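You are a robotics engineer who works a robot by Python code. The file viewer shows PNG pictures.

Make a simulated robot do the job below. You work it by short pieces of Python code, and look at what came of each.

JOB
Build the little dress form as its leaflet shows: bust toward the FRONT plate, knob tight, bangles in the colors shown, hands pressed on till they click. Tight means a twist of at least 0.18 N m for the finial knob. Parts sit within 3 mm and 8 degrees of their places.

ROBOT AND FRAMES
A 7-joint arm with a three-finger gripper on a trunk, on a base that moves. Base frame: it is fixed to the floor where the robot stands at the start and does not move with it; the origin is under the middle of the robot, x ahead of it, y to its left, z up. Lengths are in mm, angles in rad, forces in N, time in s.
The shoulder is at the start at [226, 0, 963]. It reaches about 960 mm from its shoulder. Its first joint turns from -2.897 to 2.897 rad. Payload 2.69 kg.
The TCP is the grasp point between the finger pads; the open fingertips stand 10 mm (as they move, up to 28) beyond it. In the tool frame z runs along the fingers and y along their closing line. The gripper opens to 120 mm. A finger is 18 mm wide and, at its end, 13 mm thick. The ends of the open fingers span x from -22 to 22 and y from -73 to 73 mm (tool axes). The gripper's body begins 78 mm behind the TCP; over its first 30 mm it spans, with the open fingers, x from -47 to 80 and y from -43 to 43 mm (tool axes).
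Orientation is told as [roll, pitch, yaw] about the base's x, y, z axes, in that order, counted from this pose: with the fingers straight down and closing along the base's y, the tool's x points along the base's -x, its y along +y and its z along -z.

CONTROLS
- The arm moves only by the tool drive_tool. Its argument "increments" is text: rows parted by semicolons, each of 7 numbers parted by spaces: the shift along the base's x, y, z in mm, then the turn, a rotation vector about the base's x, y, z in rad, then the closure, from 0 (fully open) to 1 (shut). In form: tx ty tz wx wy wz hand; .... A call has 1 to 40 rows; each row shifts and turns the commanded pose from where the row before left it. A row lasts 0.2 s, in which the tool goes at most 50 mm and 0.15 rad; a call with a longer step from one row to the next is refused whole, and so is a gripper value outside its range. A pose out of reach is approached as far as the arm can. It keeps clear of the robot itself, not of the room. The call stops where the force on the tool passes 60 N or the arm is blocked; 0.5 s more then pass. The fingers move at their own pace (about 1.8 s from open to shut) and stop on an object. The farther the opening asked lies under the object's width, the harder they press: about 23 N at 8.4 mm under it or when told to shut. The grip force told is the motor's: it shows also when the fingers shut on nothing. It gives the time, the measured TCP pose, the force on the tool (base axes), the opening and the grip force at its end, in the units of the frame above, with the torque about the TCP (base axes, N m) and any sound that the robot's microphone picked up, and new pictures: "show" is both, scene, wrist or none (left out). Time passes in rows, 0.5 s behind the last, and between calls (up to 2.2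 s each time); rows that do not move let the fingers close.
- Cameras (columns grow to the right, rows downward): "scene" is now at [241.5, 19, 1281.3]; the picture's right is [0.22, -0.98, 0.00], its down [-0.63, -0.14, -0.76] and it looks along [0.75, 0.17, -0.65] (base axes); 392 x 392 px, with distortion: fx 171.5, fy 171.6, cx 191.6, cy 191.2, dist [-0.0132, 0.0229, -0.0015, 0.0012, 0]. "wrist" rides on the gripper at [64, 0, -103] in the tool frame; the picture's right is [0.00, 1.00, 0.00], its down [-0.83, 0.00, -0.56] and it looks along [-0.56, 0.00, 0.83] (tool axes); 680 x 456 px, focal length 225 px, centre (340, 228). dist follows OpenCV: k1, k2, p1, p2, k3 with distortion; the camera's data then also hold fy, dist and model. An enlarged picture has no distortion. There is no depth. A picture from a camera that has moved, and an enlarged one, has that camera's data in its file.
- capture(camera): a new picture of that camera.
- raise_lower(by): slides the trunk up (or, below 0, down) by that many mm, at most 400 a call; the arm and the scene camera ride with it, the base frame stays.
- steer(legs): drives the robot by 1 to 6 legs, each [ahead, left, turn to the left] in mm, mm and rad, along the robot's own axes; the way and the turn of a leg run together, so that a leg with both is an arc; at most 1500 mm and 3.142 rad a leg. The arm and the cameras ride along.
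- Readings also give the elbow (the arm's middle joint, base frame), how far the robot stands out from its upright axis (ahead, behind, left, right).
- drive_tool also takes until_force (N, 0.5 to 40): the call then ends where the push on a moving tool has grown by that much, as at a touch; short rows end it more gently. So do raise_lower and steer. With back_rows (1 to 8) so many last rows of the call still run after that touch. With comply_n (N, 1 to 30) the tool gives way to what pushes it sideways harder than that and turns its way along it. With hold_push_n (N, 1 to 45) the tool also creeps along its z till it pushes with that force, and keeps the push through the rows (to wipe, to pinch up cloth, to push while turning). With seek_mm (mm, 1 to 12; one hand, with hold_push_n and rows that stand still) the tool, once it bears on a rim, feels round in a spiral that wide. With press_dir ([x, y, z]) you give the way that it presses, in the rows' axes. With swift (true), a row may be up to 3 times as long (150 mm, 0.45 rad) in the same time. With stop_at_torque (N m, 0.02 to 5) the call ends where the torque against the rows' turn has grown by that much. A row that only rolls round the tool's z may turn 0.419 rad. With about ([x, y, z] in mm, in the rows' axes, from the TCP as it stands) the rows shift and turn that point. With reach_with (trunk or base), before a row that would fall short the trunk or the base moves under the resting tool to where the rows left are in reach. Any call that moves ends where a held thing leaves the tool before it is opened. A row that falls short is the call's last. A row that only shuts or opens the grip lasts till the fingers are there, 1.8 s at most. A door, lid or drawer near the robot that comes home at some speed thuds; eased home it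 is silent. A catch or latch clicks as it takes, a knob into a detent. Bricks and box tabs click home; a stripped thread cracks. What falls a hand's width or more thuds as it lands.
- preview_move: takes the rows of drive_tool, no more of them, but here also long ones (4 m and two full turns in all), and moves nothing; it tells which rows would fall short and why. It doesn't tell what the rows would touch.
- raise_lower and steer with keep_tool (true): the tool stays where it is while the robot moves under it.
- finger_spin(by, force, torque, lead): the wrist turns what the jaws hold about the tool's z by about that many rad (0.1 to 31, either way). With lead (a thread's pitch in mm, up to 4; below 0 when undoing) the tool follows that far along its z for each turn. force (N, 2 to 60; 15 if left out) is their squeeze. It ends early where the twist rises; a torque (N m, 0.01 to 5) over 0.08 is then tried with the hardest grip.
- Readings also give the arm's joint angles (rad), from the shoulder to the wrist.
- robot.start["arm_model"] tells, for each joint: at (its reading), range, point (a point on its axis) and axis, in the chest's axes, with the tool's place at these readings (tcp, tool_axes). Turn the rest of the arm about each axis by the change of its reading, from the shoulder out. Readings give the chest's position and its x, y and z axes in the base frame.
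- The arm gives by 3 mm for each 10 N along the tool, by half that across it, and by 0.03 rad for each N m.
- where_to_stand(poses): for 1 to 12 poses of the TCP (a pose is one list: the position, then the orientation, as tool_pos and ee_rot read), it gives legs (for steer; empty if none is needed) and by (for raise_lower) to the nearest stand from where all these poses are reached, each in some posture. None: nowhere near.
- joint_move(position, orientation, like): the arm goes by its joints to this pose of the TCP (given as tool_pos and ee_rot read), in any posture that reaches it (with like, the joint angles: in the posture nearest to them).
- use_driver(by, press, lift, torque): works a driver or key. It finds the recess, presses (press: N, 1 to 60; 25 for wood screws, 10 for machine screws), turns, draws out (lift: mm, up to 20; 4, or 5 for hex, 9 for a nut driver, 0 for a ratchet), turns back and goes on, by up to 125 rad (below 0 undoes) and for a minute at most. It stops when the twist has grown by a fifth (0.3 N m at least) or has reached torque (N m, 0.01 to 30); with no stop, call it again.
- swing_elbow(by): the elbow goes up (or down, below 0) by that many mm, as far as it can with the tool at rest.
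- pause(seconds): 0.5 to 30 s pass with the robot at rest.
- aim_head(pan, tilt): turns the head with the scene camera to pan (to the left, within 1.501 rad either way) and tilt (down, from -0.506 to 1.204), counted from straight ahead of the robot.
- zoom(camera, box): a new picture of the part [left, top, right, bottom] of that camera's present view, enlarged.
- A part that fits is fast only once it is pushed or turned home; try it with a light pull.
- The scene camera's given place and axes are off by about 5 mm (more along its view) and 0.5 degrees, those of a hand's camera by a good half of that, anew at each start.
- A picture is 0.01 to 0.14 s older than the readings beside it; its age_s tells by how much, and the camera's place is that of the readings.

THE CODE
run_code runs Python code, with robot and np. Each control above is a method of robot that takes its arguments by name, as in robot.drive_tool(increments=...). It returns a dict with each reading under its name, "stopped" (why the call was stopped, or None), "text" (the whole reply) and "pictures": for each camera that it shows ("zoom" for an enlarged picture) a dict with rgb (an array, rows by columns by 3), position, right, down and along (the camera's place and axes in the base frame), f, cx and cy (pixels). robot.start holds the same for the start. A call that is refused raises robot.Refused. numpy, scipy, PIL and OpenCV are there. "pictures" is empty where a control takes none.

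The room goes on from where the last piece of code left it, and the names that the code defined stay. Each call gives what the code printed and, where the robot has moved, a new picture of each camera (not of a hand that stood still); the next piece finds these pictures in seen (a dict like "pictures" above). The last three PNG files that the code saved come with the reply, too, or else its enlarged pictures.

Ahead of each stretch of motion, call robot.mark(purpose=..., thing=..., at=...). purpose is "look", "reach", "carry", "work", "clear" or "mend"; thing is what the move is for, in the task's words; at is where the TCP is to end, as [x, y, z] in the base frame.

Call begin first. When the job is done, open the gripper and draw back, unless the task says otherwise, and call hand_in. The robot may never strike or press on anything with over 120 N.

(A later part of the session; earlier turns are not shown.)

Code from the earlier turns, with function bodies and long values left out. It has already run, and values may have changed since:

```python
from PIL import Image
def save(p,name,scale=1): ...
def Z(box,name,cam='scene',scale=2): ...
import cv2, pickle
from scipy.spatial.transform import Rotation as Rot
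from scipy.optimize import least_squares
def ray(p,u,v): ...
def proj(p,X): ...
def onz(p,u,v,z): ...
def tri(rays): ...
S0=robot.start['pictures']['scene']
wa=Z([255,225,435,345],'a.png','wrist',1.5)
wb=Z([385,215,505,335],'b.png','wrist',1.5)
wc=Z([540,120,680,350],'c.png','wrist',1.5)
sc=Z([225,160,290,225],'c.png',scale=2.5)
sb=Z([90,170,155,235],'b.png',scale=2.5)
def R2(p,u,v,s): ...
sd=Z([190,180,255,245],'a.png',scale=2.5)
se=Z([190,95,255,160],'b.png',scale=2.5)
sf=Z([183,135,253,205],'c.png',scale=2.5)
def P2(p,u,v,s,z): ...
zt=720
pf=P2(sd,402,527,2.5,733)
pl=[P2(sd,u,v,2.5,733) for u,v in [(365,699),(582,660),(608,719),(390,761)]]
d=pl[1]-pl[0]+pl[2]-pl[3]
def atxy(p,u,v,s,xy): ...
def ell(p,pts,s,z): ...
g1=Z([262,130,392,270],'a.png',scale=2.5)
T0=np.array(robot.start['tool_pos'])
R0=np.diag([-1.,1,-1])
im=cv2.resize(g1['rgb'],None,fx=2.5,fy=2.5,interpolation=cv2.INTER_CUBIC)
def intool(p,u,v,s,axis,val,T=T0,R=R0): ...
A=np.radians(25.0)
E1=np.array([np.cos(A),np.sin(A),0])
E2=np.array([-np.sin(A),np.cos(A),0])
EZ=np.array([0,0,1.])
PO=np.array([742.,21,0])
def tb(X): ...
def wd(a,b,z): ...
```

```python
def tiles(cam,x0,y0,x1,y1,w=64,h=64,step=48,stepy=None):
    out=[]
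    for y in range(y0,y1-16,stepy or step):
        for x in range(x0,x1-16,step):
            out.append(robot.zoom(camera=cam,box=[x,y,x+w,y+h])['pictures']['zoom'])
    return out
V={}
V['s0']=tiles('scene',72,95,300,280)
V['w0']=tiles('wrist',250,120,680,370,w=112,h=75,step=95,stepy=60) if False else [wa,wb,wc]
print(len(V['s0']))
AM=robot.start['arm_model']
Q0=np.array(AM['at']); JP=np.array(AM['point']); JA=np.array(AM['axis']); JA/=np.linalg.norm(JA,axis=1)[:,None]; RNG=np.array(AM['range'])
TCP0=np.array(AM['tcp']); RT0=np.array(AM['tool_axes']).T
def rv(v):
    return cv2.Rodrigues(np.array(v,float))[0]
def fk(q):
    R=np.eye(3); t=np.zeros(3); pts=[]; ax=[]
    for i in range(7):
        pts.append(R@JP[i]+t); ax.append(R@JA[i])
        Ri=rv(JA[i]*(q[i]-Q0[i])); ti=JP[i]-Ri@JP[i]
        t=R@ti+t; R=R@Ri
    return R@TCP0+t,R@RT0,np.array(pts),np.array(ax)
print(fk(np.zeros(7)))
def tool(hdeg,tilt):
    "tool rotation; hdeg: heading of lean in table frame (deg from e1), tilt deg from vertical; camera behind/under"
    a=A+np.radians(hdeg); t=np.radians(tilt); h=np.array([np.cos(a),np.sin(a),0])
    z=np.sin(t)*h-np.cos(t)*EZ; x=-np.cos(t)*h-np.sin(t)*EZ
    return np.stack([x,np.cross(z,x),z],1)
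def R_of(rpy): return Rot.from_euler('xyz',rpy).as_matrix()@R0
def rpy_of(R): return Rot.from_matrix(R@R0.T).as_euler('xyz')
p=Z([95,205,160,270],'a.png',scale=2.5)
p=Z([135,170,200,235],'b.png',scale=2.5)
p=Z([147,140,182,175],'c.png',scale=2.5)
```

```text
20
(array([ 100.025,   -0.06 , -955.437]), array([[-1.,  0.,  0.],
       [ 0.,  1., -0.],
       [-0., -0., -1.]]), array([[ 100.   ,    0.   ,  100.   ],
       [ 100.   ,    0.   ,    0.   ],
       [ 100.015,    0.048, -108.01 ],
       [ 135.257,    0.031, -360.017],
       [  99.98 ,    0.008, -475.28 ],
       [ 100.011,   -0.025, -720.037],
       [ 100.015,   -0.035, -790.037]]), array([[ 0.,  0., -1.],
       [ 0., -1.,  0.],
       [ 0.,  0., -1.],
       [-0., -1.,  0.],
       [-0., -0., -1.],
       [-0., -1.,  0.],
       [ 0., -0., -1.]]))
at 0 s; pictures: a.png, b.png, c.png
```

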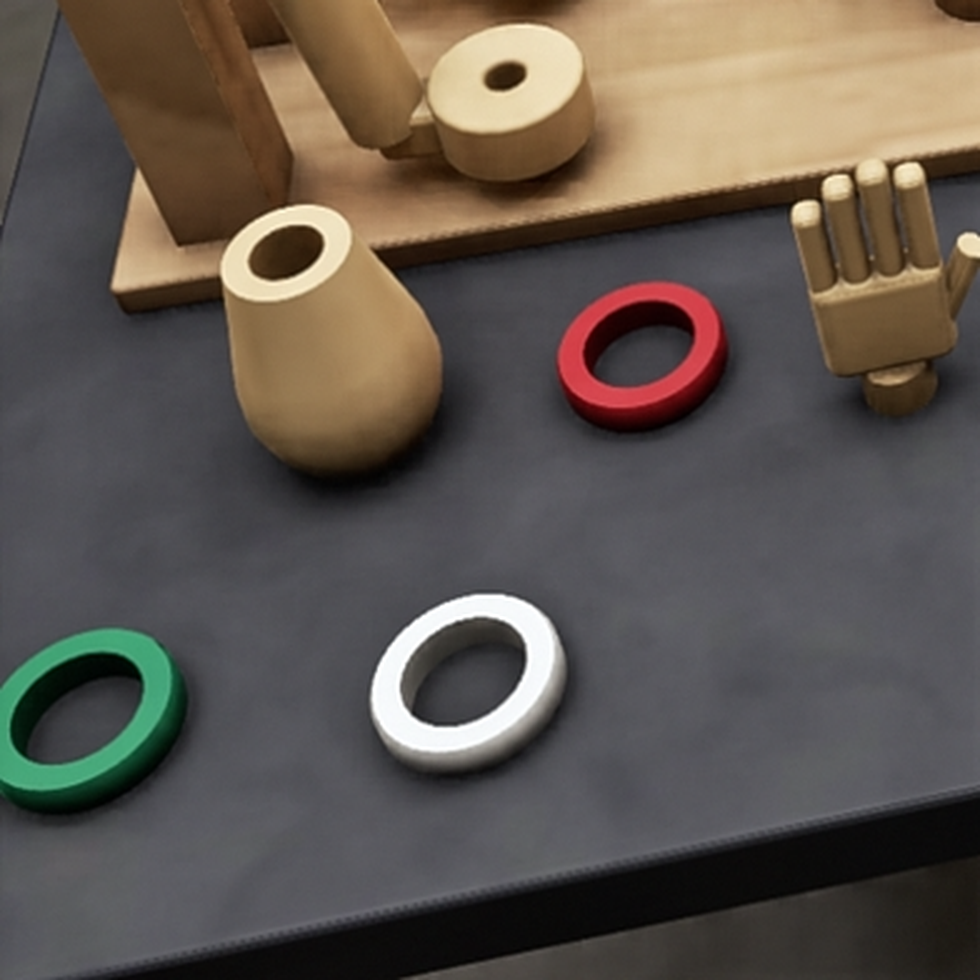

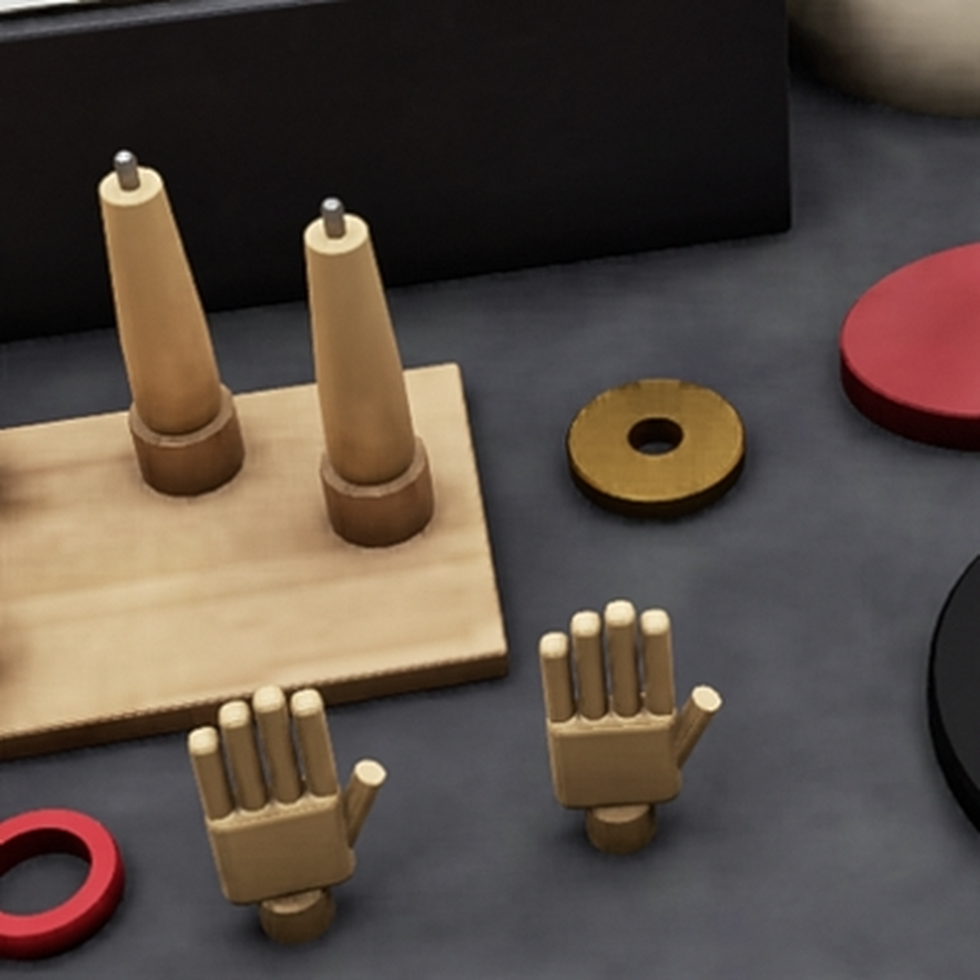

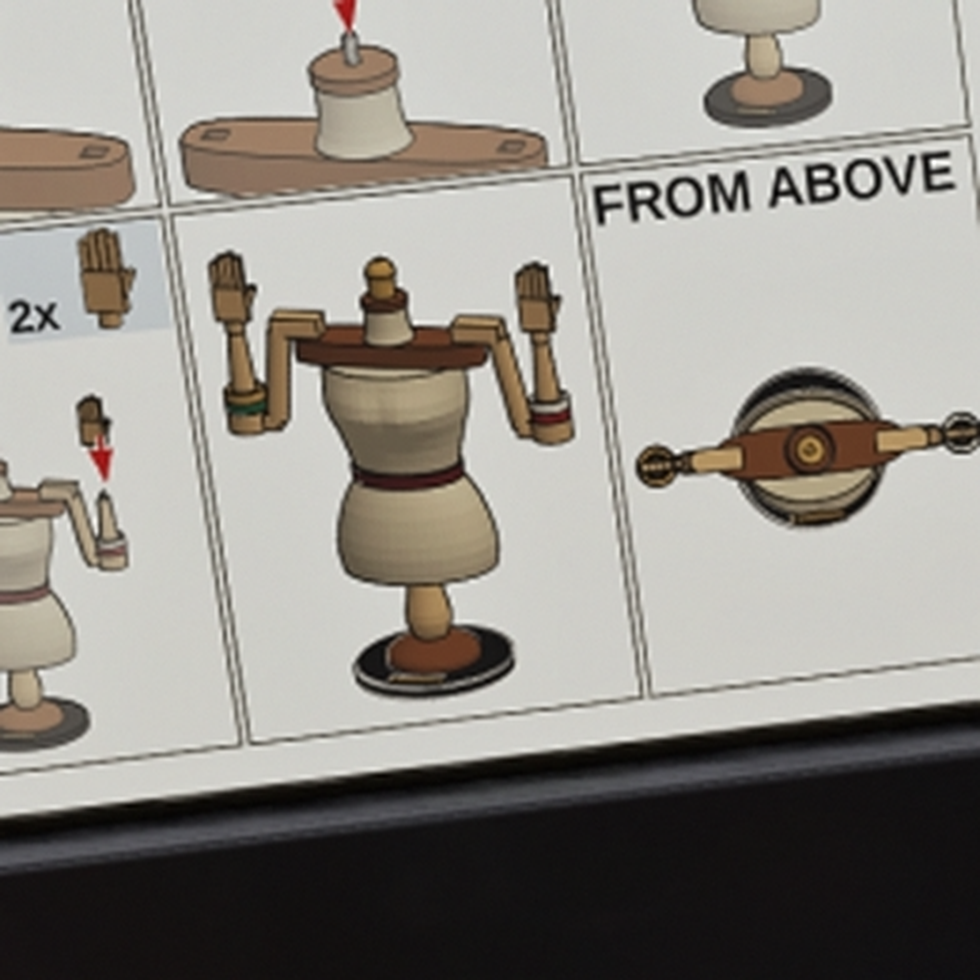

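```python
def ik(Tp,Rt,q0,elbow_z=None,iters=100,lim=True):
    q=np.array(q0,float)
    def res(q):
        p,R,pts,ax=fk(q)
        r=list((p-Tp)/10)+list(Rot.from_matrix(R@Rt.T).as_rotvec()*30)
        if elbow_z is not None: r.append((pts[3][2]-elbow_z)/300)
        return np.array(r+list((q-q0)*0.02))
    s=least_squares(res,np.clip(q,RNG[:,0]+1e-3,RNG[:,1]-1e-3),bounds=(RNG[:,0],RNG[:,1]),max_nfev=iters)
    p,R,pts,ax=fk(s.x)
    return s.x,np.linalg.norm(p-Tp),np.linalg.norm(Rot.from_matrix(R@Rt.T).as_rotvec()),pts
for d in (250,350,450,550):
  for z in (1150,1180,1210,1240):
    q,e,a,pts=ik(np.array([100+d,0,z-1037.]),Rot.from_euler('z',-0.8).as_matrix()@R0,Q0)
    print(d,z,q,round(e,1),round(a,3))
r=robot.where_to_stand(poses=[[742,21,1210,0,0,0]]); print(r['text'])
r=robot.where_to_stand(poses=[[742,21,1180,0,0,0]]); print(r['text'])
r=robot.where_to_stand(poses=[[742,21,1250,0,0,0]]); print(r['text'])
```

```text
250 1150 [ 1.453  2.164 -0.739  2.068 -0.619  1.846 -1.315] 0.0 0.0
250 1180 [ 1.392  2.164 -0.706  1.982 -0.613  1.934 -1.281] 0.0 0.0
250 1210 [ 1.336  2.164 -0.673  1.902 -0.61   2.007 -1.248] 2.7 0.01
250 1240 [ 1.347  2.164 -0.639  1.863 -0.601  2.007 -1.256] 16.3 0.06
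350 1150 [ 1.199  2.164 -0.982  1.834 -0.807  1.874 -1.399] 0.0 0.0
350 1180 [ 1.15   2.164 -0.939  1.751 -0.809  1.962 -1.383] 0.0 0.0
350 1210 [ 1.127  2.164 -0.897  1.693 -0.811  2.007 -1.376] 6.7 0.025
350 1240 [ 1.136  2.164 -0.857  1.663 -0.806  2.007 -1.379] 20.0 0.075
450 1150 [ 0.952  2.164 -1.199  1.526 -0.956  1.902 -1.546] 0.0 0.0
450 1180 [ 0.905  2.164 -1.15   1.44  -0.978  1.992 -1.546] 0.0 0.0
450 1210 [ 0.905  2.164 -1.102  1.409 -0.986  2.007 -1.546] 10.9 0.041
450 1240 [ 0.914  2.164 -1.055  1.39  -0.992  2.007 -1.545] 24.0 0.091
550 1150 [ 0.646  2.103 -1.342  1.098 -1.162  1.988 -1.739] 0.0 0.0
550 1180 [ 0.616  2.164 -1.379  1.01  -1.125  2.007 -1.786] 2.5 0.009
550 1210 [ 0.631  2.164 -1.316  1.009 -1.15   2.007 -1.778] 15.6 0.059
550 1240 [ 0.643  2.164 -1.254  1.004 -1.176  2.007 -1.772] 28.6 0.108
legs: None
by: None
legs: None
by: None
legs: None
by: None
at 0 s; pictures: scene, wrist
```

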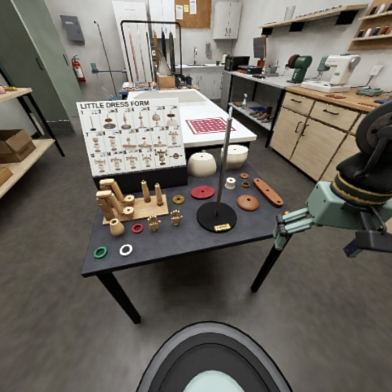

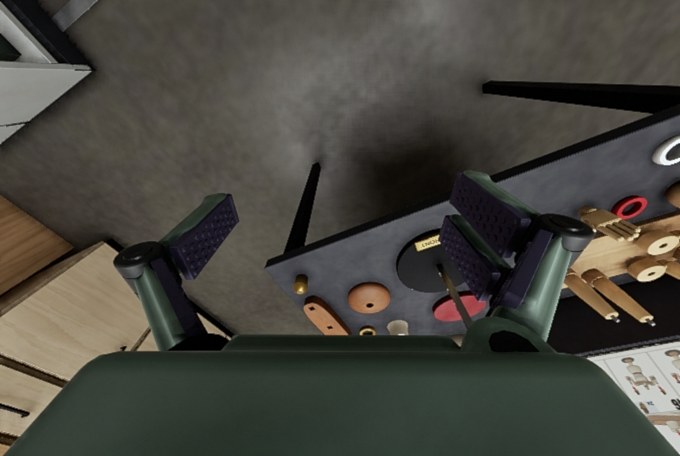

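```python
ST={'r':robot.start,'g':0.0}
LOG=[]
def cur():
    r=ST['r']; return np.array(r['tool_pos'],float),R_of(r['ee_rot'])
def brief(r):
    T=np.array(r['tool_pos']); 
    print('t',r['time'],'tb',tb(T).round(1),'rot',r['ee_rot'],'F',r['force'],'M',r['ft_torque'],'open',r['opening'],'gf',r['gripper_force'],'stop',r['stopped'])
    print('   q',r['joint angles'],'elbow',tb(r['elbow']).round(0),'trunk',r['trunk travel left (down, up)'],{k:v for k,v in r.items() if k not in robot.start})
def upd(r,show=True):
    ST['r']=r; LOG.append({k:v for k,v in r.items() if k!='pictures'})
    if show: brief(r)
    return r
def fmt(rows): return '; '.join(' '.join('%.4f'%x for x in row) for row in rows)
from scipy.spatial.transform import Slerp
def path(wps,v=40.,w=0.12,blend=40.,g=None,start=None,ease=True):
    """wps: list of (pos,R or None[,grip]); rounded corners, eased speed"""
    T,R=cur() if start is None else start
    g0=ST['g'] if g is None else g
    P=[T];Rs=[R];G=[g0]
    for wp in wps:
        P.append(np.array(wp[0],float)); Rs.append(Rs[-1] if wp[1] is None else wp[1]); G.append(wp[2] if len(wp)>2 else G[-1])
    L=[max(np.linalg.norm(P[i+1]-P[i]),np.linalg.norm(Rot.from_matrix(Rs[i+1]@Rs[i].T).as_rotvec())*v/w,1e-3) for i in range(len(P)-1)]
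    S=np.r_[0,np.cumsum(L)]; P=np.array(P); sl=Slerp(S,Rot.from_matrix(np.array(Rs)))
    def pos(s):
        lin=lambda s: np.array([np.interp(s,S,P[:,k]) for k in range(3)])
        for i in range(1,len(S)-1):
            b=min(blend,L[i-1]/2,L[i]/2)
            if abs(s-S[i])<b:
                t=(s-S[i]+b)/(2*b); return (1-t)**2*lin(S[i]-b)+2*t*(1-t)*P[i]+t*t*lin(S[i]+b)
        return lin(s)
    n=max(1,int(np.ceil(S[-1]/v)))
    wts=np.ones(n)
    if ease and S[-1]>0.6*v: wts=np.r_[0.35,0.7,np.ones(max(0,int(np.ceil(S[-1]/v-1.9)))),0.6,0.25]
    ss=np.minimum(np.cumsum(wts)/wts.sum()*S[-1],S[-1])
    rows=[];pp=T;pr=R
    for s in ss:
        p=pos(s); r=sl(s).as_matrix()
        rows.append(list(p-pp)+list(Rot.from_matrix(r@pr.T).as_rotvec())+[float(np.interp(s,S,G))]); pp=p;pr=r
    return rows
def drive(rows,show='none',**k):
    assert len(rows)<=40,len(rows)
    r=robot.drive_tool(increments=fmt(rows),show=show,**k); ST['g']=rows[-1][6]; return upd(r)
def go(wps,v=40.,w=0.12,blend=40.,**k): return drive(path(wps,v,w,blend),**k)
def prev(wps,start=None):
    T,R=cur() if start is None else start; rows=[]
    for wp in wps:
        p=np.array(wp[0],float); r=R if wp[1] is None else wp[1]
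        rows.append(list(p-T)+list(Rot.from_matrix(r@R.T).as_rotvec())+[ST['g']]); T=p;R=r
    r=robot.preview_move(increments=fmt(rows)); print(r['text']); return r
def mark(purpose,thing,at): robot.mark(purpose=purpose,thing=thing,at=[float(x) for x in at])
for h in (0,-20):
    Rd=tool(h,26)
    prev([(wd(-100,-165,880),Rd),(wd(45,-167,742),Rd),(wd(30,-150,1100),Rd),(wd(0,-60,1200),Rd),(wd(0,0,1195),Rd),(wd(0,0,760),Rd)])
```

```text
would fall short: row 1, 2, 3, 4 (row 1: joint 7 at its end (1 is at the shoulder); short by 17.0 mm and 0.052 rad; another posture of the arm reaches the last pose; with reach_with the robot looks for a place from which the rows are in reach)
every row is in reach
at 0 s; pictures: scene, wrist
```

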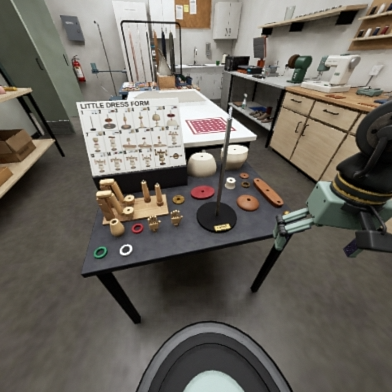

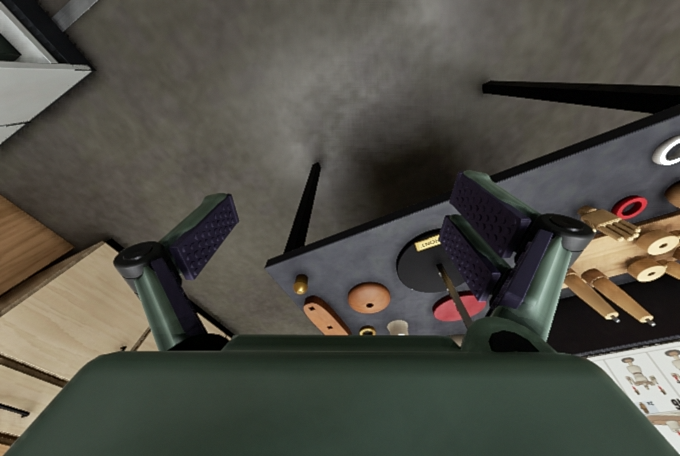

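```python
Rd=tool(-20,26)
mark('reach','brown dome (step 2)',wd(45,-166,745))
r=go([(wd(-105,-115,890),Rd)],show='both')
```

```text
t 2.1 tb [-104.  -115.8  887.4] rot [0.001, -0.455, 0.087] F [-0.3, 0.2, 0.7] M [0.04, -0.01, 0.02] open 119.9 gf 0.1 stop None
   q [1.428, 1.7, -1.258, 2.115, -1.566, 1.4, -2.498] elbow [-547. -152. 1024.] trunk [-540.0, 74.0] {"joints allow a turn about the tool's z of": [5.411, -0.349]}
at 2 s; pictures: scene, wrist
```

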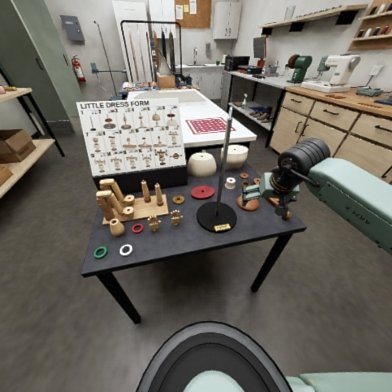

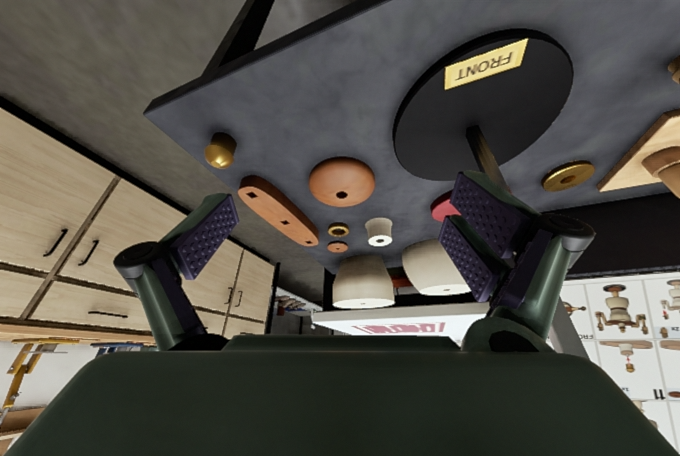

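```python
PIC={}
def ZZ(name,cam,box,scale=1.5,flip=None,out=True):
    p=dict(robot.zoom(camera=cam,box=[float(b) for b in box])['pictures']['zoom'])
    p['cam']=cam; p['T'],p['R']=cur(); p['flip']=1
    if flip is None: flip=(cam=='wrist' and p['down'][2]>0)
    if flip:
        h,w=p['rgb'].shape[:2]; p['rgb']=p['rgb'][::-1,::-1].copy(); p['right']=-np.array(p['right']); p['down']=-np.array(p['down']); p['cx']=w-p['cx']; p['cy']=h-p['cy']; p['flip']=-1
    p['s']=scale; PIC[name]=p
    if out: save(p,name+'.png',scale)
    return p
def full(cam):
    p=dict(robot.capture(camera=cam)['pictures'][cam]); return p
def ZA(name,cam,X,half=None,scale=None,flip=None,out=True):
    "zoom about a 3D point; half = half width in px of the full picture"
    p=full(cam); u,v=proj(p,X)[0]; H,W=p['rgb'].shape[:2]
    if half is None: half=W/12
    hy=half*H/W
    u=min(max(u,half),W-half); v=min(max(v,hy),H-hy)
    return ZZ(name,cam,[u-half,v-hy,u+half,v+hy],scale or (1.5 if cam=='wrist' else 2.5),flip,out)
ZZ('w1a','wrist',[195,115,385,255]);ZZ('w1b','wrist',[310,205,480,319]);ZZ('w1c','wrist',[385,20,625,200])
```

```text
at 2 s; pictures: w1a.png, w1b.png, w1c.png
```

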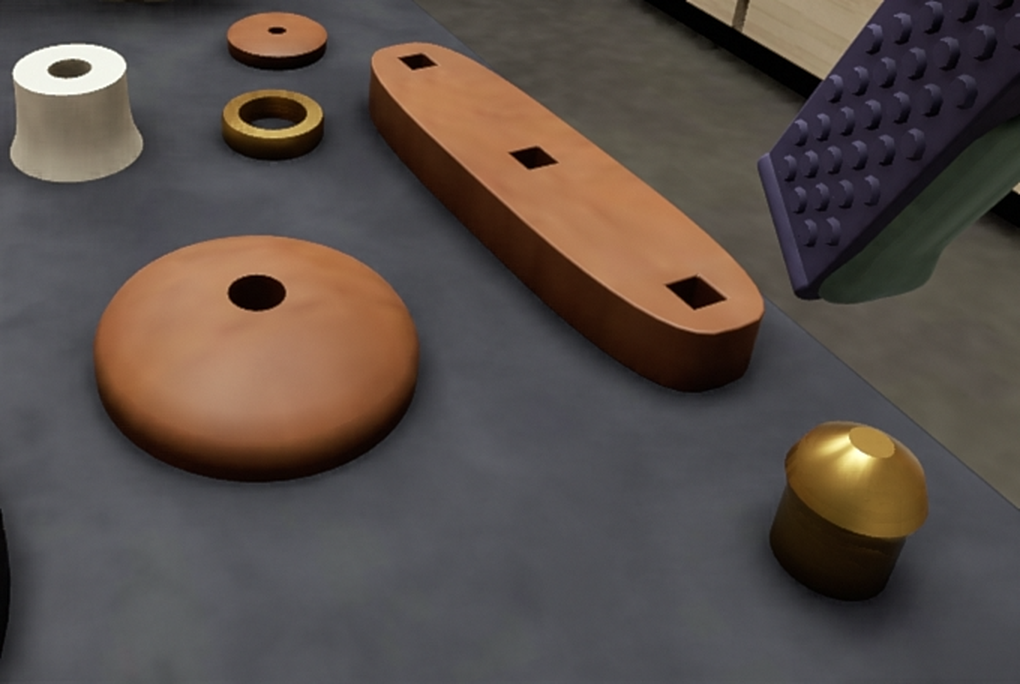

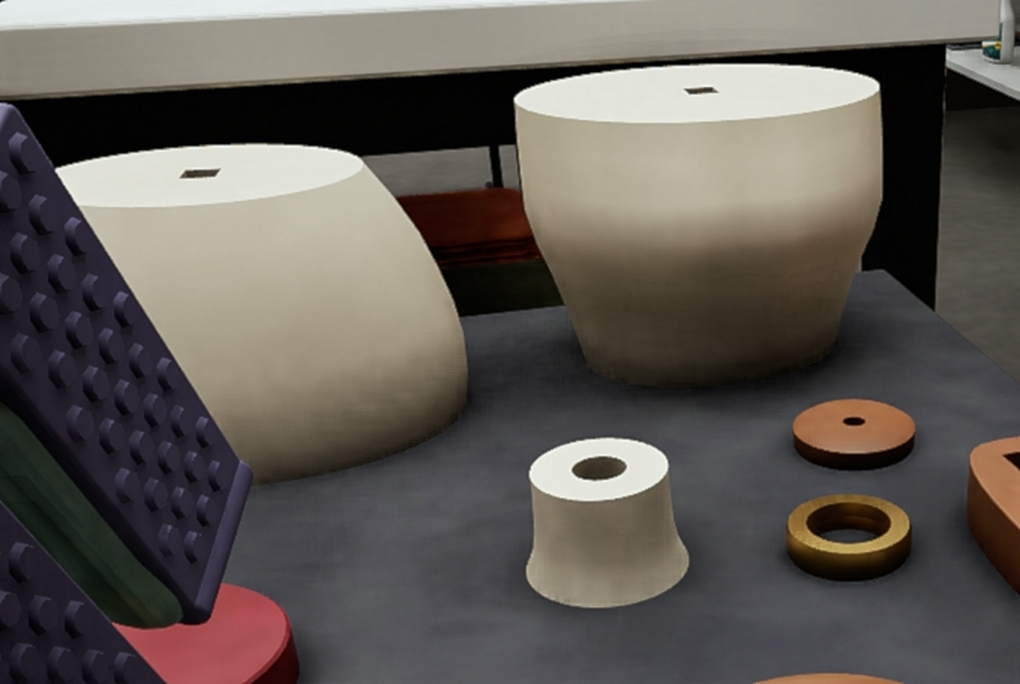

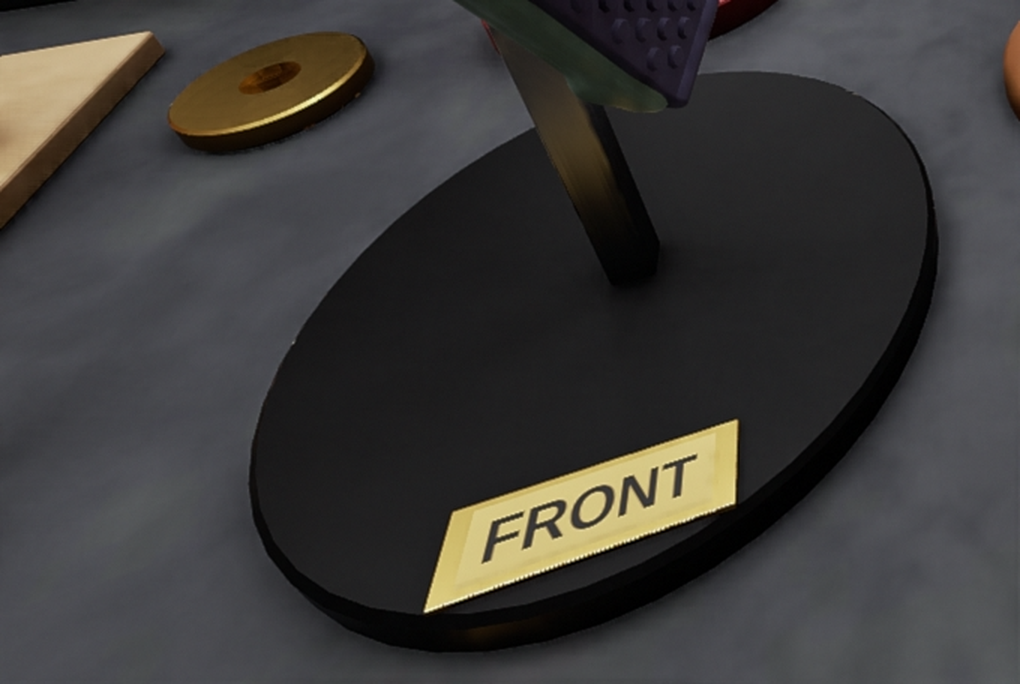

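```python
def reg(name,p,cam,s):
    p=dict(p); p['cam']=cam; p['s']=s; p['flip']=1; p['T']=T0; p['R']=R_of(robot.start['ee_rot']); PIC[name]=p
for n,p in dict(sb=sb,sc=sc,sd=sd,se=se,sf=sf).items(): reg(n,p,'scene',2.5)
for n,p in dict(wa=wa,wb=wb,wc=wc).items(): reg(n,p,'wrist',1.5)
ZZ('sg','scene',[135,170,200,235],2.5,out=False); ZZ('sh','scene',[95,205,160,270],2.5,out=False)
print(PIC['sg']['position'],PIC['sg']['along'],sb['position'],sb['along'])
OBS={}
def ob(pt,**k):
    for n,uv in k.items(): OBS.setdefault(pt,{})[n]=uv
ob('dome',sc=(356,595),wa=(650,457),w1a=(257,292.5),sd=(884,295))
ob('barN',sc=(810,629),wa=(322,475),w1a=(696,292))
ob('barM',sc=(640,456),wa=(424,582),w1a=(533,157))
ob('barF',sc=(493,306),w1a=(416.5,61.5))
ob('knob',wa=(252,383),w1a=(871.5,442),sc=(955,783))
ob('gold',sc=(311,357),w1b=(849,520))
ob('cap',sc=(292,228),w1b=(854,421))
ob('neck',sc=(88,302),w1b=(599,467.5))
ob('hips',se=(178,925),w1b=(200,174))
ob('bust',se=(673,817),w1b=(701,91))
ob('pl1',sd=(365,699),w1c=(451,511)); ob('pl2',sd=(582,660),w1c=(738,420),wb=(355,205)); ob('pl3',sd=(608,719),w1c=(736,504),wb=(340,162)); ob('pl4',sd=(390,761),w1c=(424,612))
ob('washer',sg=(655,436),w1c=(270,78)); ob('rackBR',sg=(457,364),w1c=(150,32))
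ob('el1',sb=(579,601),wc=(971,374)); ob('el2',sb=(594,422),wc=(934,458))
ob('tabBR',sf=(877,360),w1b=(884,270))
CAL={'scene':np.zeros(6),'wrist':np.zeros(6)}; DP={}
def posekey(p): return (p['cam'],)+tuple(np.round(p['position'],1))
def cp(p,cal=None,dp=None):
    "camera with calibration applied"
    if isinstance(p,str): p=PIC[p]
    c=(cal or CAL)[p['cam']]; fl=p.get('flip',1)
    M=np.stack([np.array(p['right'])*fl,np.array(p['down'])*fl,np.array(p['along'])],1)
    U,_,Vt=np.linalg.svd(M); M=U@Vt
    pos=np.array(p['position'])+M@c[:3]; M=M@rv(c[3:])
    d=(dp if dp is not None else DP).get(posekey(p))
    if d is not None: pos=pos+d[:3]; M=rv(d[3:])@M
    q={k:p[k] for k in ('f','cx','cy','s','rgb','fy','dist') if k in p}; q.update(position=pos,right=M[:,0]*fl,down=M[:,1]*fl,along=M[:,2]); return q
def RY(n,u,v): q=cp(n); return ray(q,u/q['s'],v/q['s'])
def PJ(n,X): q=cp(n); return proj(q,X)*q['s']
def ONZ(n,u,v,z): o,d=RY(n,u,v); return o+d*(z-o[2])/d[2]
PTS={}
def bundle(verbose=True,sp=0.4,sr=0.0012):
    global CAL,DP
    names=[n for n in OBS if len({posekey(PIC[k]) for k in OBS[n]})>1]
    keys=sorted({posekey(PIC[k]) for n in names for k in OBS[n]})
    X0=np.array([tri([RY(k,*uv) for k,uv in OBS[n].items()])[0] for n in names])
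    used=sorted({k for n in names for k in OBS[n]})
    byp={k:([i for i,n in enumerate(names) if k in OBS[n]],np.array([OBS[n][k] for n in names if k in OBS[n]],float)) for k in used}
    def unp(x):
        cal={'scene':x[:6],'wrist':x[6:12]}; dp={k:x[12+6*i:18+6*i] for i,k in enumerate(keys)}; return cal,dp,x[12+6*len(keys):].reshape(-1,3)
    def res(x):
        cal,dp,X=unp(x); r=[]
        for k in used:
            q=cp(k,cal,dp); i,uv=byp[k]; r.append(((proj(q,X[i])*q['s']-uv)/1.2).ravel())
        r+= [x[:3]/4,x[3:6]/0.007,x[6:9]/2.5,x[9:12]/0.004]
        for k in keys: r+=[dp[k][:3]/sp,dp[k][3:]/sr]
        return np.concatenate(r)
    x0=np.r_[CAL['scene'],CAL['wrist'],np.concatenate([DP.get(k,np.zeros(6)) for k in keys]),X0.ravel()]
    sc_=np.r_[np.tile([1,1,1,.002,.002,.002],2+len(keys)),np.ones(X0.size)]
    s=least_squares(res,x0,x_scale=sc_,loss='soft_l1',f_scale=2.)
    CAL,DP,X=unp(s.x); cov=np.linalg.pinv(s.jac.T@s.jac); sd_=np.sqrt(np.diag(cov))
    for i,n in enumerate(names):
        PTS[n]=X[i]
        if verbose: print(n,tb(X[i]).round(1),'sd',sd_[12+6*len(keys)+3*i:][:3].round(1),'res',[round(float(np.linalg.norm(PJ(k,X[i])[0]-uv)),1) for k,uv in OBS[n].items()])
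    print('scene',CAL['scene'][:3],CAL['scene'][3:]*1000,sd_[:3],'\nwrist',CAL['wrist'][:3],CAL['wrist'][3:]*1000,sd_[6:9])
    if verbose:
        for k in keys: print(k,DP[k][:3].round(1),(DP[k][3:]*1000).round(1))
bundle()
```

```text
[ 241.4   18.9 1281.3] [ 0.746  0.165 -0.645] [ 241.5   19.  1281.3] [ 0.746  0.165 -0.645]
dome [  48.  -170.1  744.2] sd [3.1 2.6 3.6] res [1.2, 0.6, 0.6, 1.1]
barN [   7.6 -299.4  739.6] sd [3.5 2.9 4.1] res [0.9, 0.1, 1.0]
barM [  91.7 -293.7  740.8] sd [4.1 2.8 4.1] res [0.8, 0.7, 1.3]
barF [ 175.3 -287.8  742.1] sd [5.  2.9 4.2] res [0.5, 0.6]
knob [ -71.4 -282.9  758.3] sd [2.7 2.8 3.6] res [0.4, 1.1, 1.3]
gold [ 179.3 -223.9  727.9] sd [4.3 2.8 4. ] res [0.3, 0.3]
cap [ 253.7 -253.4  727.8] sd [5.1 2.9 4.2] res [0.8, 0.9]
neck [ 194.  -142.9  754.8] sd [3.8 2.8 3.6] res [0.2, 0.2]
hips [355.8 -31.1 818.9] sd [4.2 3.2 3.4] res [0.3, 0.3]
bust [ 366.8 -226.9  833.5] sd [5.  3.  3.5] res [0.3, 0.3]
pl1 [-56.3  29.5 735.9] sd [2.2 2.6 3.4] res [0.4, 0.3]
pl2 [-57.6 -30.5 736.8] sd [2.3 2.5 3.4] res [0.2, 0.4, 0.7]
pl3 [-76.2 -30.4 735.1] sd [2.3 2.5 3.4] res [0.1, 0.4, 0.6]
pl4 [-75.9  29.4 735.1] sd [2.2 2.5 3.4] res [0.5, 0.4]
washer [140.  140.3 730.5] sd [3.  3.8 3.8] res [0.1, 0.1]
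rackBR [187.8 197.1 731.4] sd [3.1 4.2 3.8] res [0.1, 0.1]
el1 [ 85.2 358.2 763.8] sd [3.1 4.9 4. ] res [0.1, 0.1]
el2 [161.3 357.9 763.1] sd [3.6 5.2 4.1] res [0.1, 0.3]
tabBR [ 365.6 -311.5  748.2] sd [6.6 3.1 4.4] res [2.5, 2.9]
scene [0.281 2.212 0.505] [2.347 1.376 8.098] [2.781 2.424 2.775] 
wrist [0.222 1.546 0.082] [ 0.715 -5.262  1.202] [2.249 2.147 1.826]
('scene', np.float64(241.4), np.float64(18.9), np.float64(1281.3)) [-0. -0. -0.] [-0.   0.1 -0. ]
('scene', np.float64(241.5), np.float64(19.0), np.float64(1281.3)) [-0. -0. -0.] [ 0.1 -0.1 -0.2]
('wrist', np.float64(423.1), np.float64(-179.7), np.float64(1073.8)) [ 0.  -0.2  0. ] [-0.6 -0.5 -0.3]
('wrist', np.float64(594.6), np.float64(-137.9), np.float64(952.0)) [-0.   0.2  0. ] [0.2 0.6 0.1]
at 2 s; pictures: 056_zoom.png, 057_zoom.png
```

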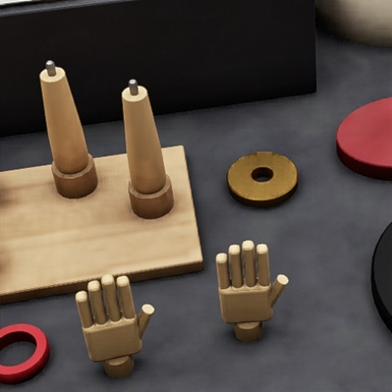

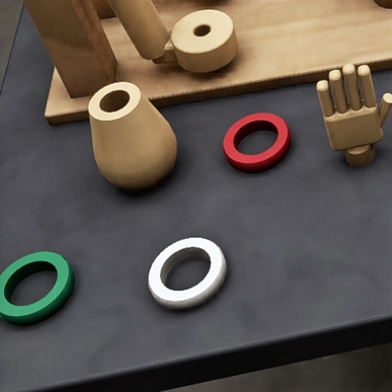

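```python
del OBS['tabBR']; bundle(False)
def overlay(name,polys=(),dots=(),out=None,col=(255,0,0)):
    p=PIC[name]; s=p['s']; im=cv2.resize(p['rgb'],None,fx=s,fy=s,interpolation=cv2.INTER_CUBIC)
    for P in polys:
        uv=PJ(name,np.array(P))-0.5; cv2.polylines(im,[np.round(uv*16).astype(np.int32)],False,col,1,cv2.LINE_AA,4)
    for X in dots:
        u=PJ(name,X)[0]-0.5; cv2.drawMarker(im,(int(round(u[0])),int(round(u[1]))),(0,255,255),cv2.MARKER_CROSS,9,1)
    Image.fromarray(im).save((out or name)+'.png')
def circ(c,r,r2=None,ang=0,n=72):
    t=np.linspace(0,2*np.pi,n+1); a=A+np.radians(ang); u=np.array([np.cos(a),np.sin(a),0]); v=np.array([-np.sin(a),np.cos(a),0])
    return np.array(c)+np.outer(r*np.cos(t),u)+np.outer((r2 or r)*np.sin(t),v)
T,R=cur()
ZZ('g3','scene',[236,135,336,235],2.5)
def tl(pts,T=None,R=None):
    if T is None: T,R=cur()
    return np.array(pts,float)@R.T+T
overlay('g3',[tl([[-47,-43,z],[27,-43,z],[27,43,z],[-47,43,z],[-47,-43,z]]) for z in (-78,-108)],[T])
D=PTS['dome']
ZA('w1d','wrist',D-[0,0,10],57)
overlay('w1d',[circ([D[0],D[1],z],r) for z,r in ((D[2],9),(726,50),(730,50))],[D])
```

```text
scene [-1.107  2.86   1.819] [2.897 3.872 8.058] [2.833 2.461 2.843] 
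wrist [-0.408  1.7   -0.042] [ 1.375 -4.417  1.591] [2.267 2.183 1.831]
at 2 s; pictures: g3.png, w1d.png
```

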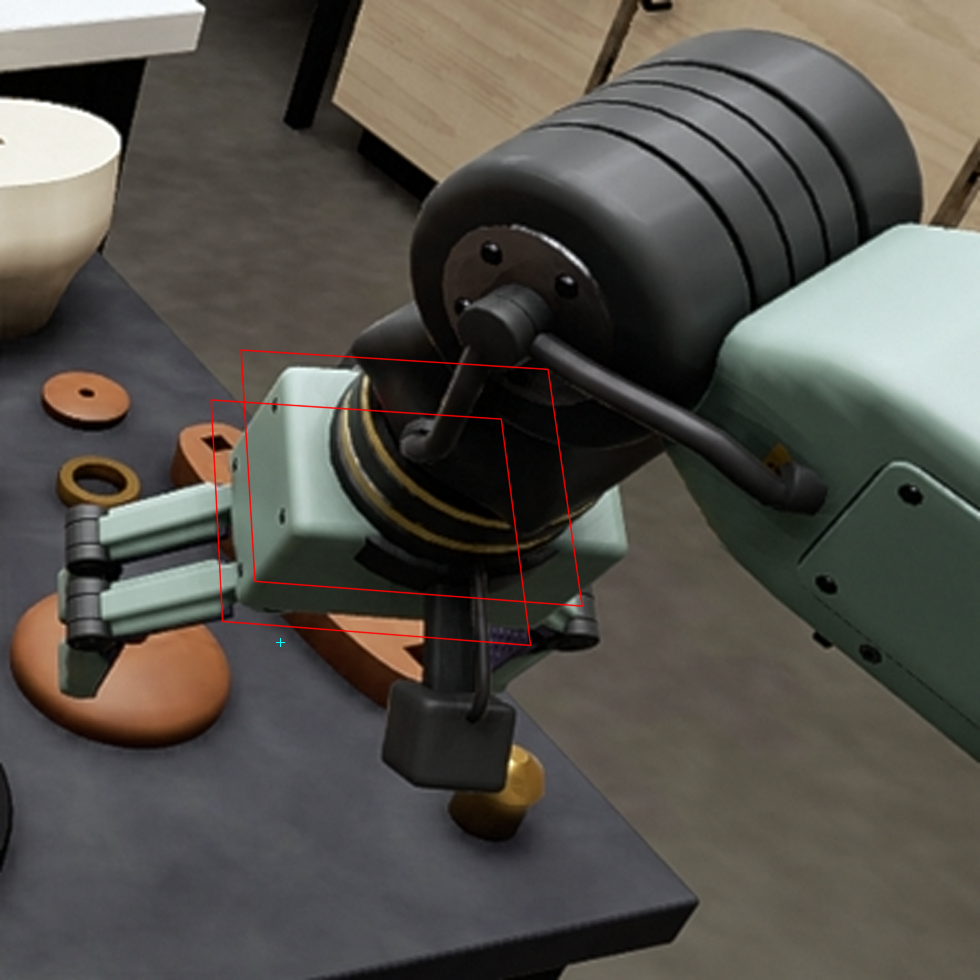

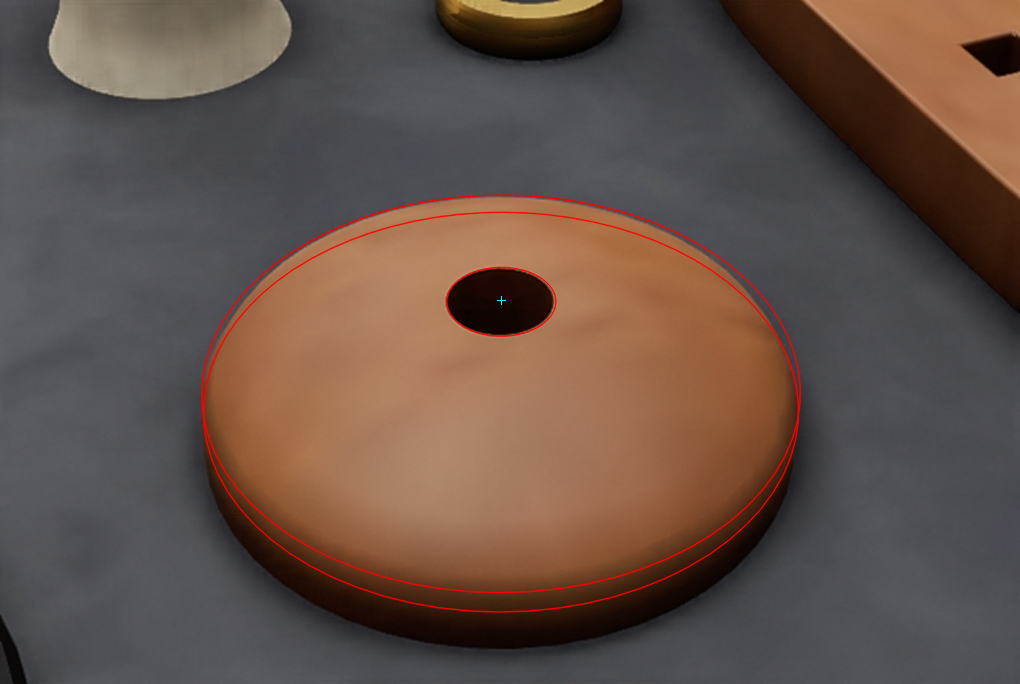

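```python
def hv(hdeg): a=A+np.radians(hdeg); return np.array([np.cos(a),np.sin(a),0])
def toolr(hdeg,tilt,roll):
    "roll>0: single finger (-y) side dips"
    R=tool(hdeg,tilt); return rv(hv(hdeg)*np.radians(roll))@R
Rd=toolr(-20,35,3); print((Rd@np.array([0,-50,0])))
ZZ('f0','wrist',[150,170,270,290],1.5)
D=PTS['dome']; print(tb(D))
tgt=np.array([D[0],D[1],790])-hv(-20)*25
mark('reach','brown dome (step 2)',[D[0],D[1],748])
r=go([(tgt,Rd,0.06)],show='both')
ZZ('w2a','wrist',[150,120,530,375],1.5)
```

```text
[  4.352 -49.741  -2.617]
[  47.371 -170.212  744.409]
t 4.0 tb [  23.1 -161.1  790.4] rot [0.059, -0.605, 0.055] F [0.4, 0.4, -0.2] M [-0.01, 0.0, -0.03] open 112.7 gf 0.1 stop None
   q [1.201, 1.539, -1.494, 1.843, -1.881, 1.119, -2.515] elbow [-466. -165.  956.] trunk [-540.0, 74.0] {"joints allow a turn about the tool's z of": [6.283, -0.524]}
at 4 s; pictures: scene, wrist, f0.png, w2a.png
```

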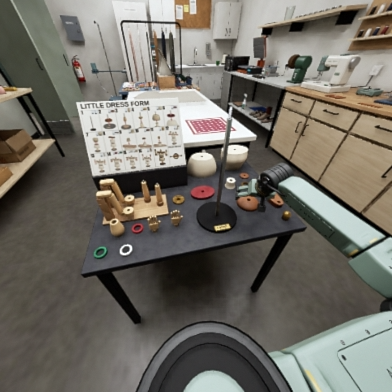

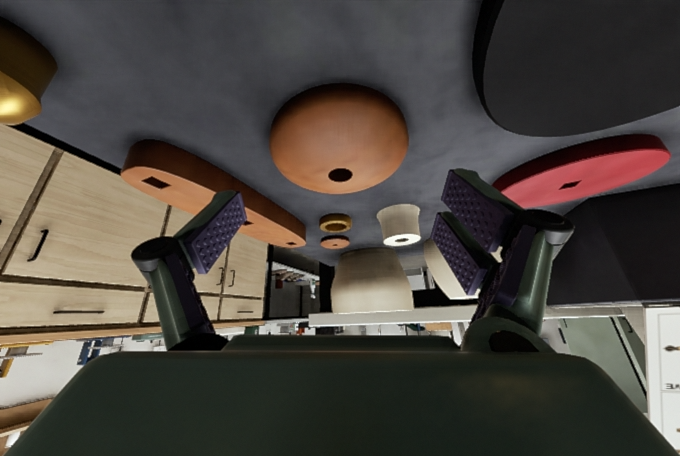

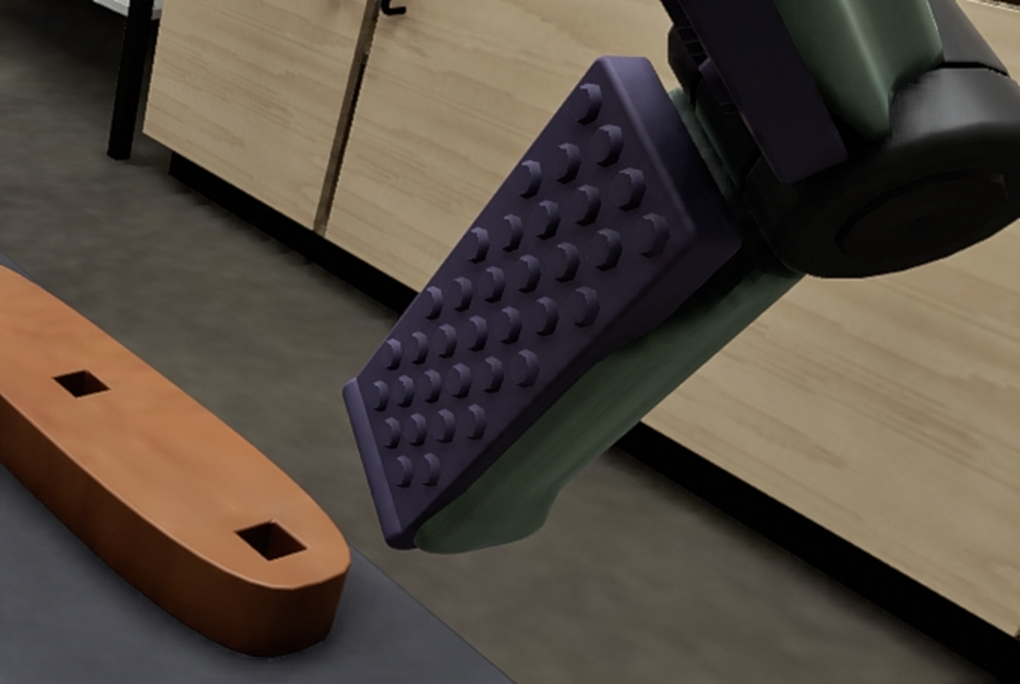

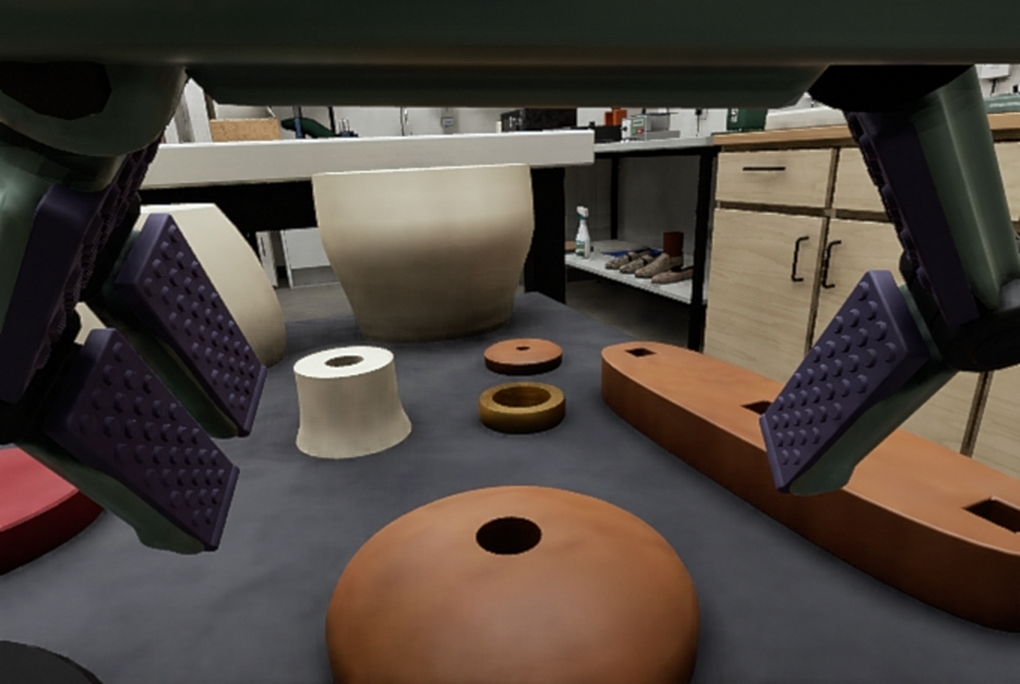

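```python
def tool_pt(n,u,v,axis,val):
    p=PIC[n]; o,d=RY(n,u,v); o=p['R'].T@(o-p['T']); d=p['R'].T@d
    return o+d*(val-o[axis])/d[axis]
print('open single tip', tool_pt('f0',388,545,0,9),tool_pt('f0',343,388,0,-9),'heel',tool_pt('f0',692,232,0,9),tool_pt('f0',600,58,0,-9))
print('112 single tip', tool_pt('w2a',778,490,0,9),tool_pt('w2a',759,418,0,-9))
print('112 lower', tool_pt('w2a',217,549,0,22),tool_pt('w2a',240,469,0,4),'upper',tool_pt('w2a',249,434,0,-4),tool_pt('w2a',268,367,0,-22))
ZZ('w2b','wrist',[250,75,430,196],1.5)
ZZ('w2c','wrist',[280,190,450,304],1.5)
ZZ('w2d','wrist',[480,105,680,239],1.5)
```

```text
open single tip [  9.    -61.084   8.838] [ -9.    -61.284   9.086] heel [  9.    -61.761 -38.738] [ -9.    -63.11  -37.012]
112 single tip [  9.    -57.724  13.423] [ -9.    -57.981  13.77 ]
112 lower [22.    56.572 13.095] [ 4.    56.817 14.001] upper [-4.    56.379 12.826] [-22.     56.012  12.335]
at 4 s; pictures: w2b.png, w2c.png, w2d.png
```

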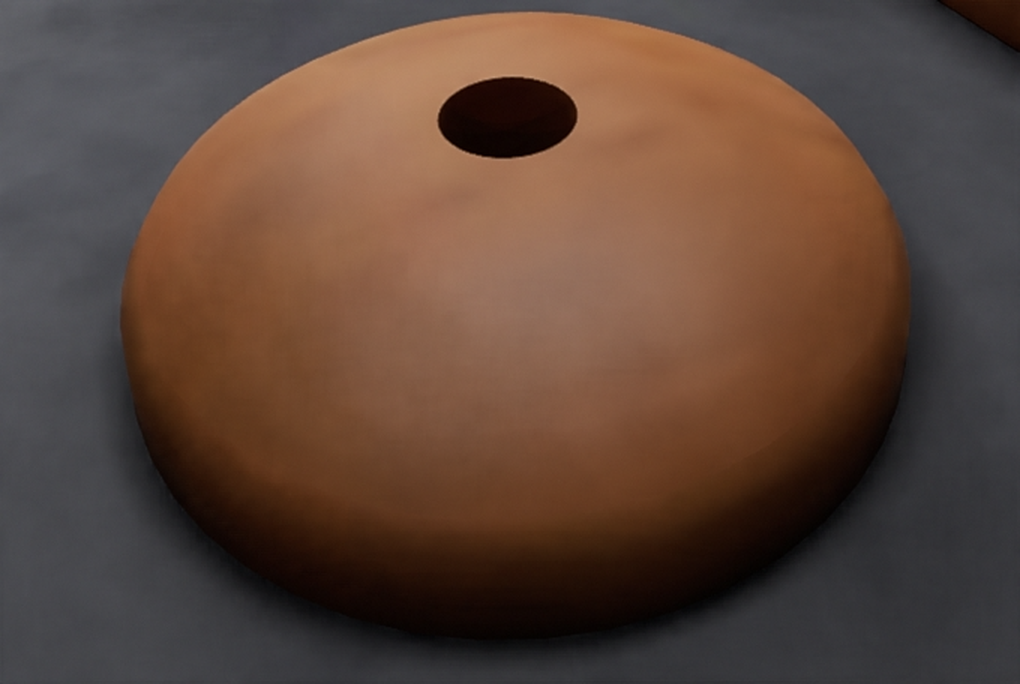

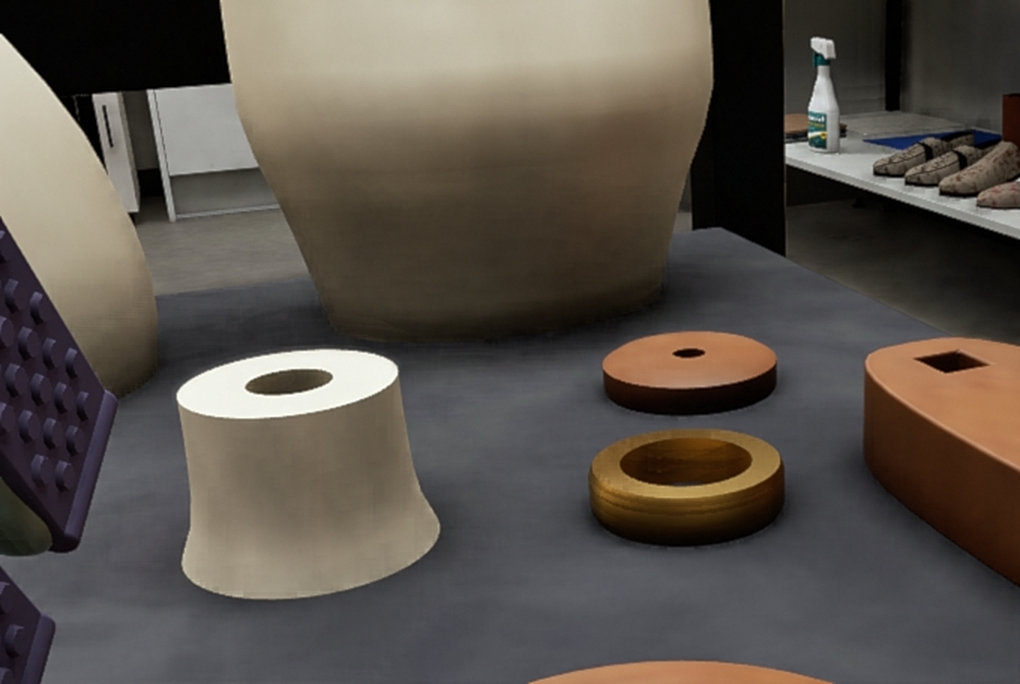

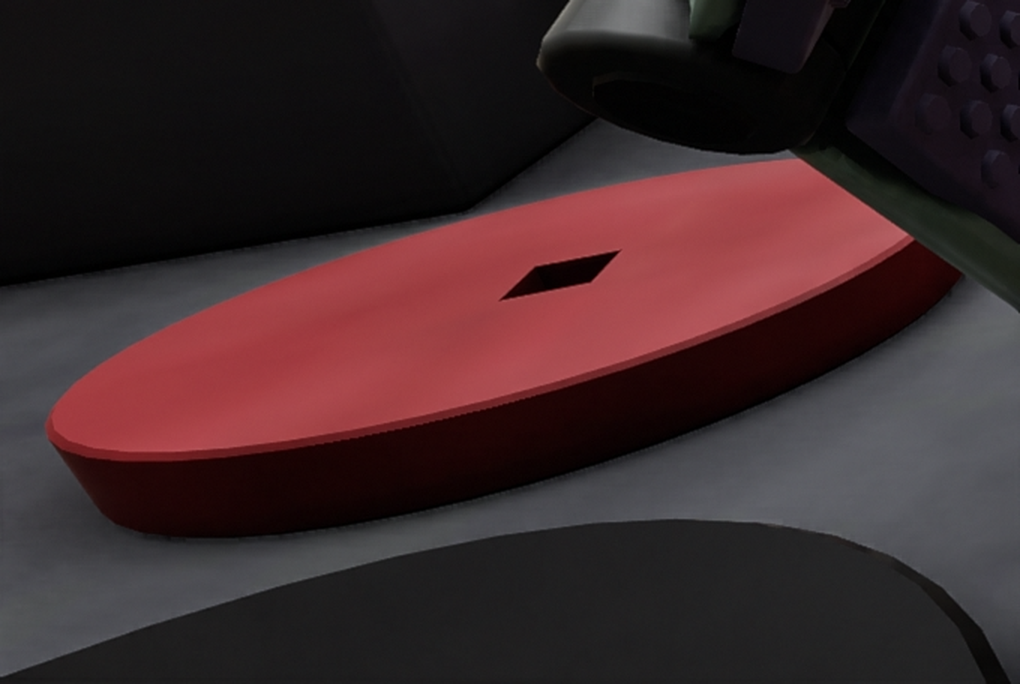

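```python
from skimage import measure as _m
```

```text
Traceback (most recent call last):
  File "code18", line 1, in <module>
    from skimage import measure as _m
ModuleNotFoundError: No module named 'skimage'
at 4 s; pictures: none, as the robot has not moved
```

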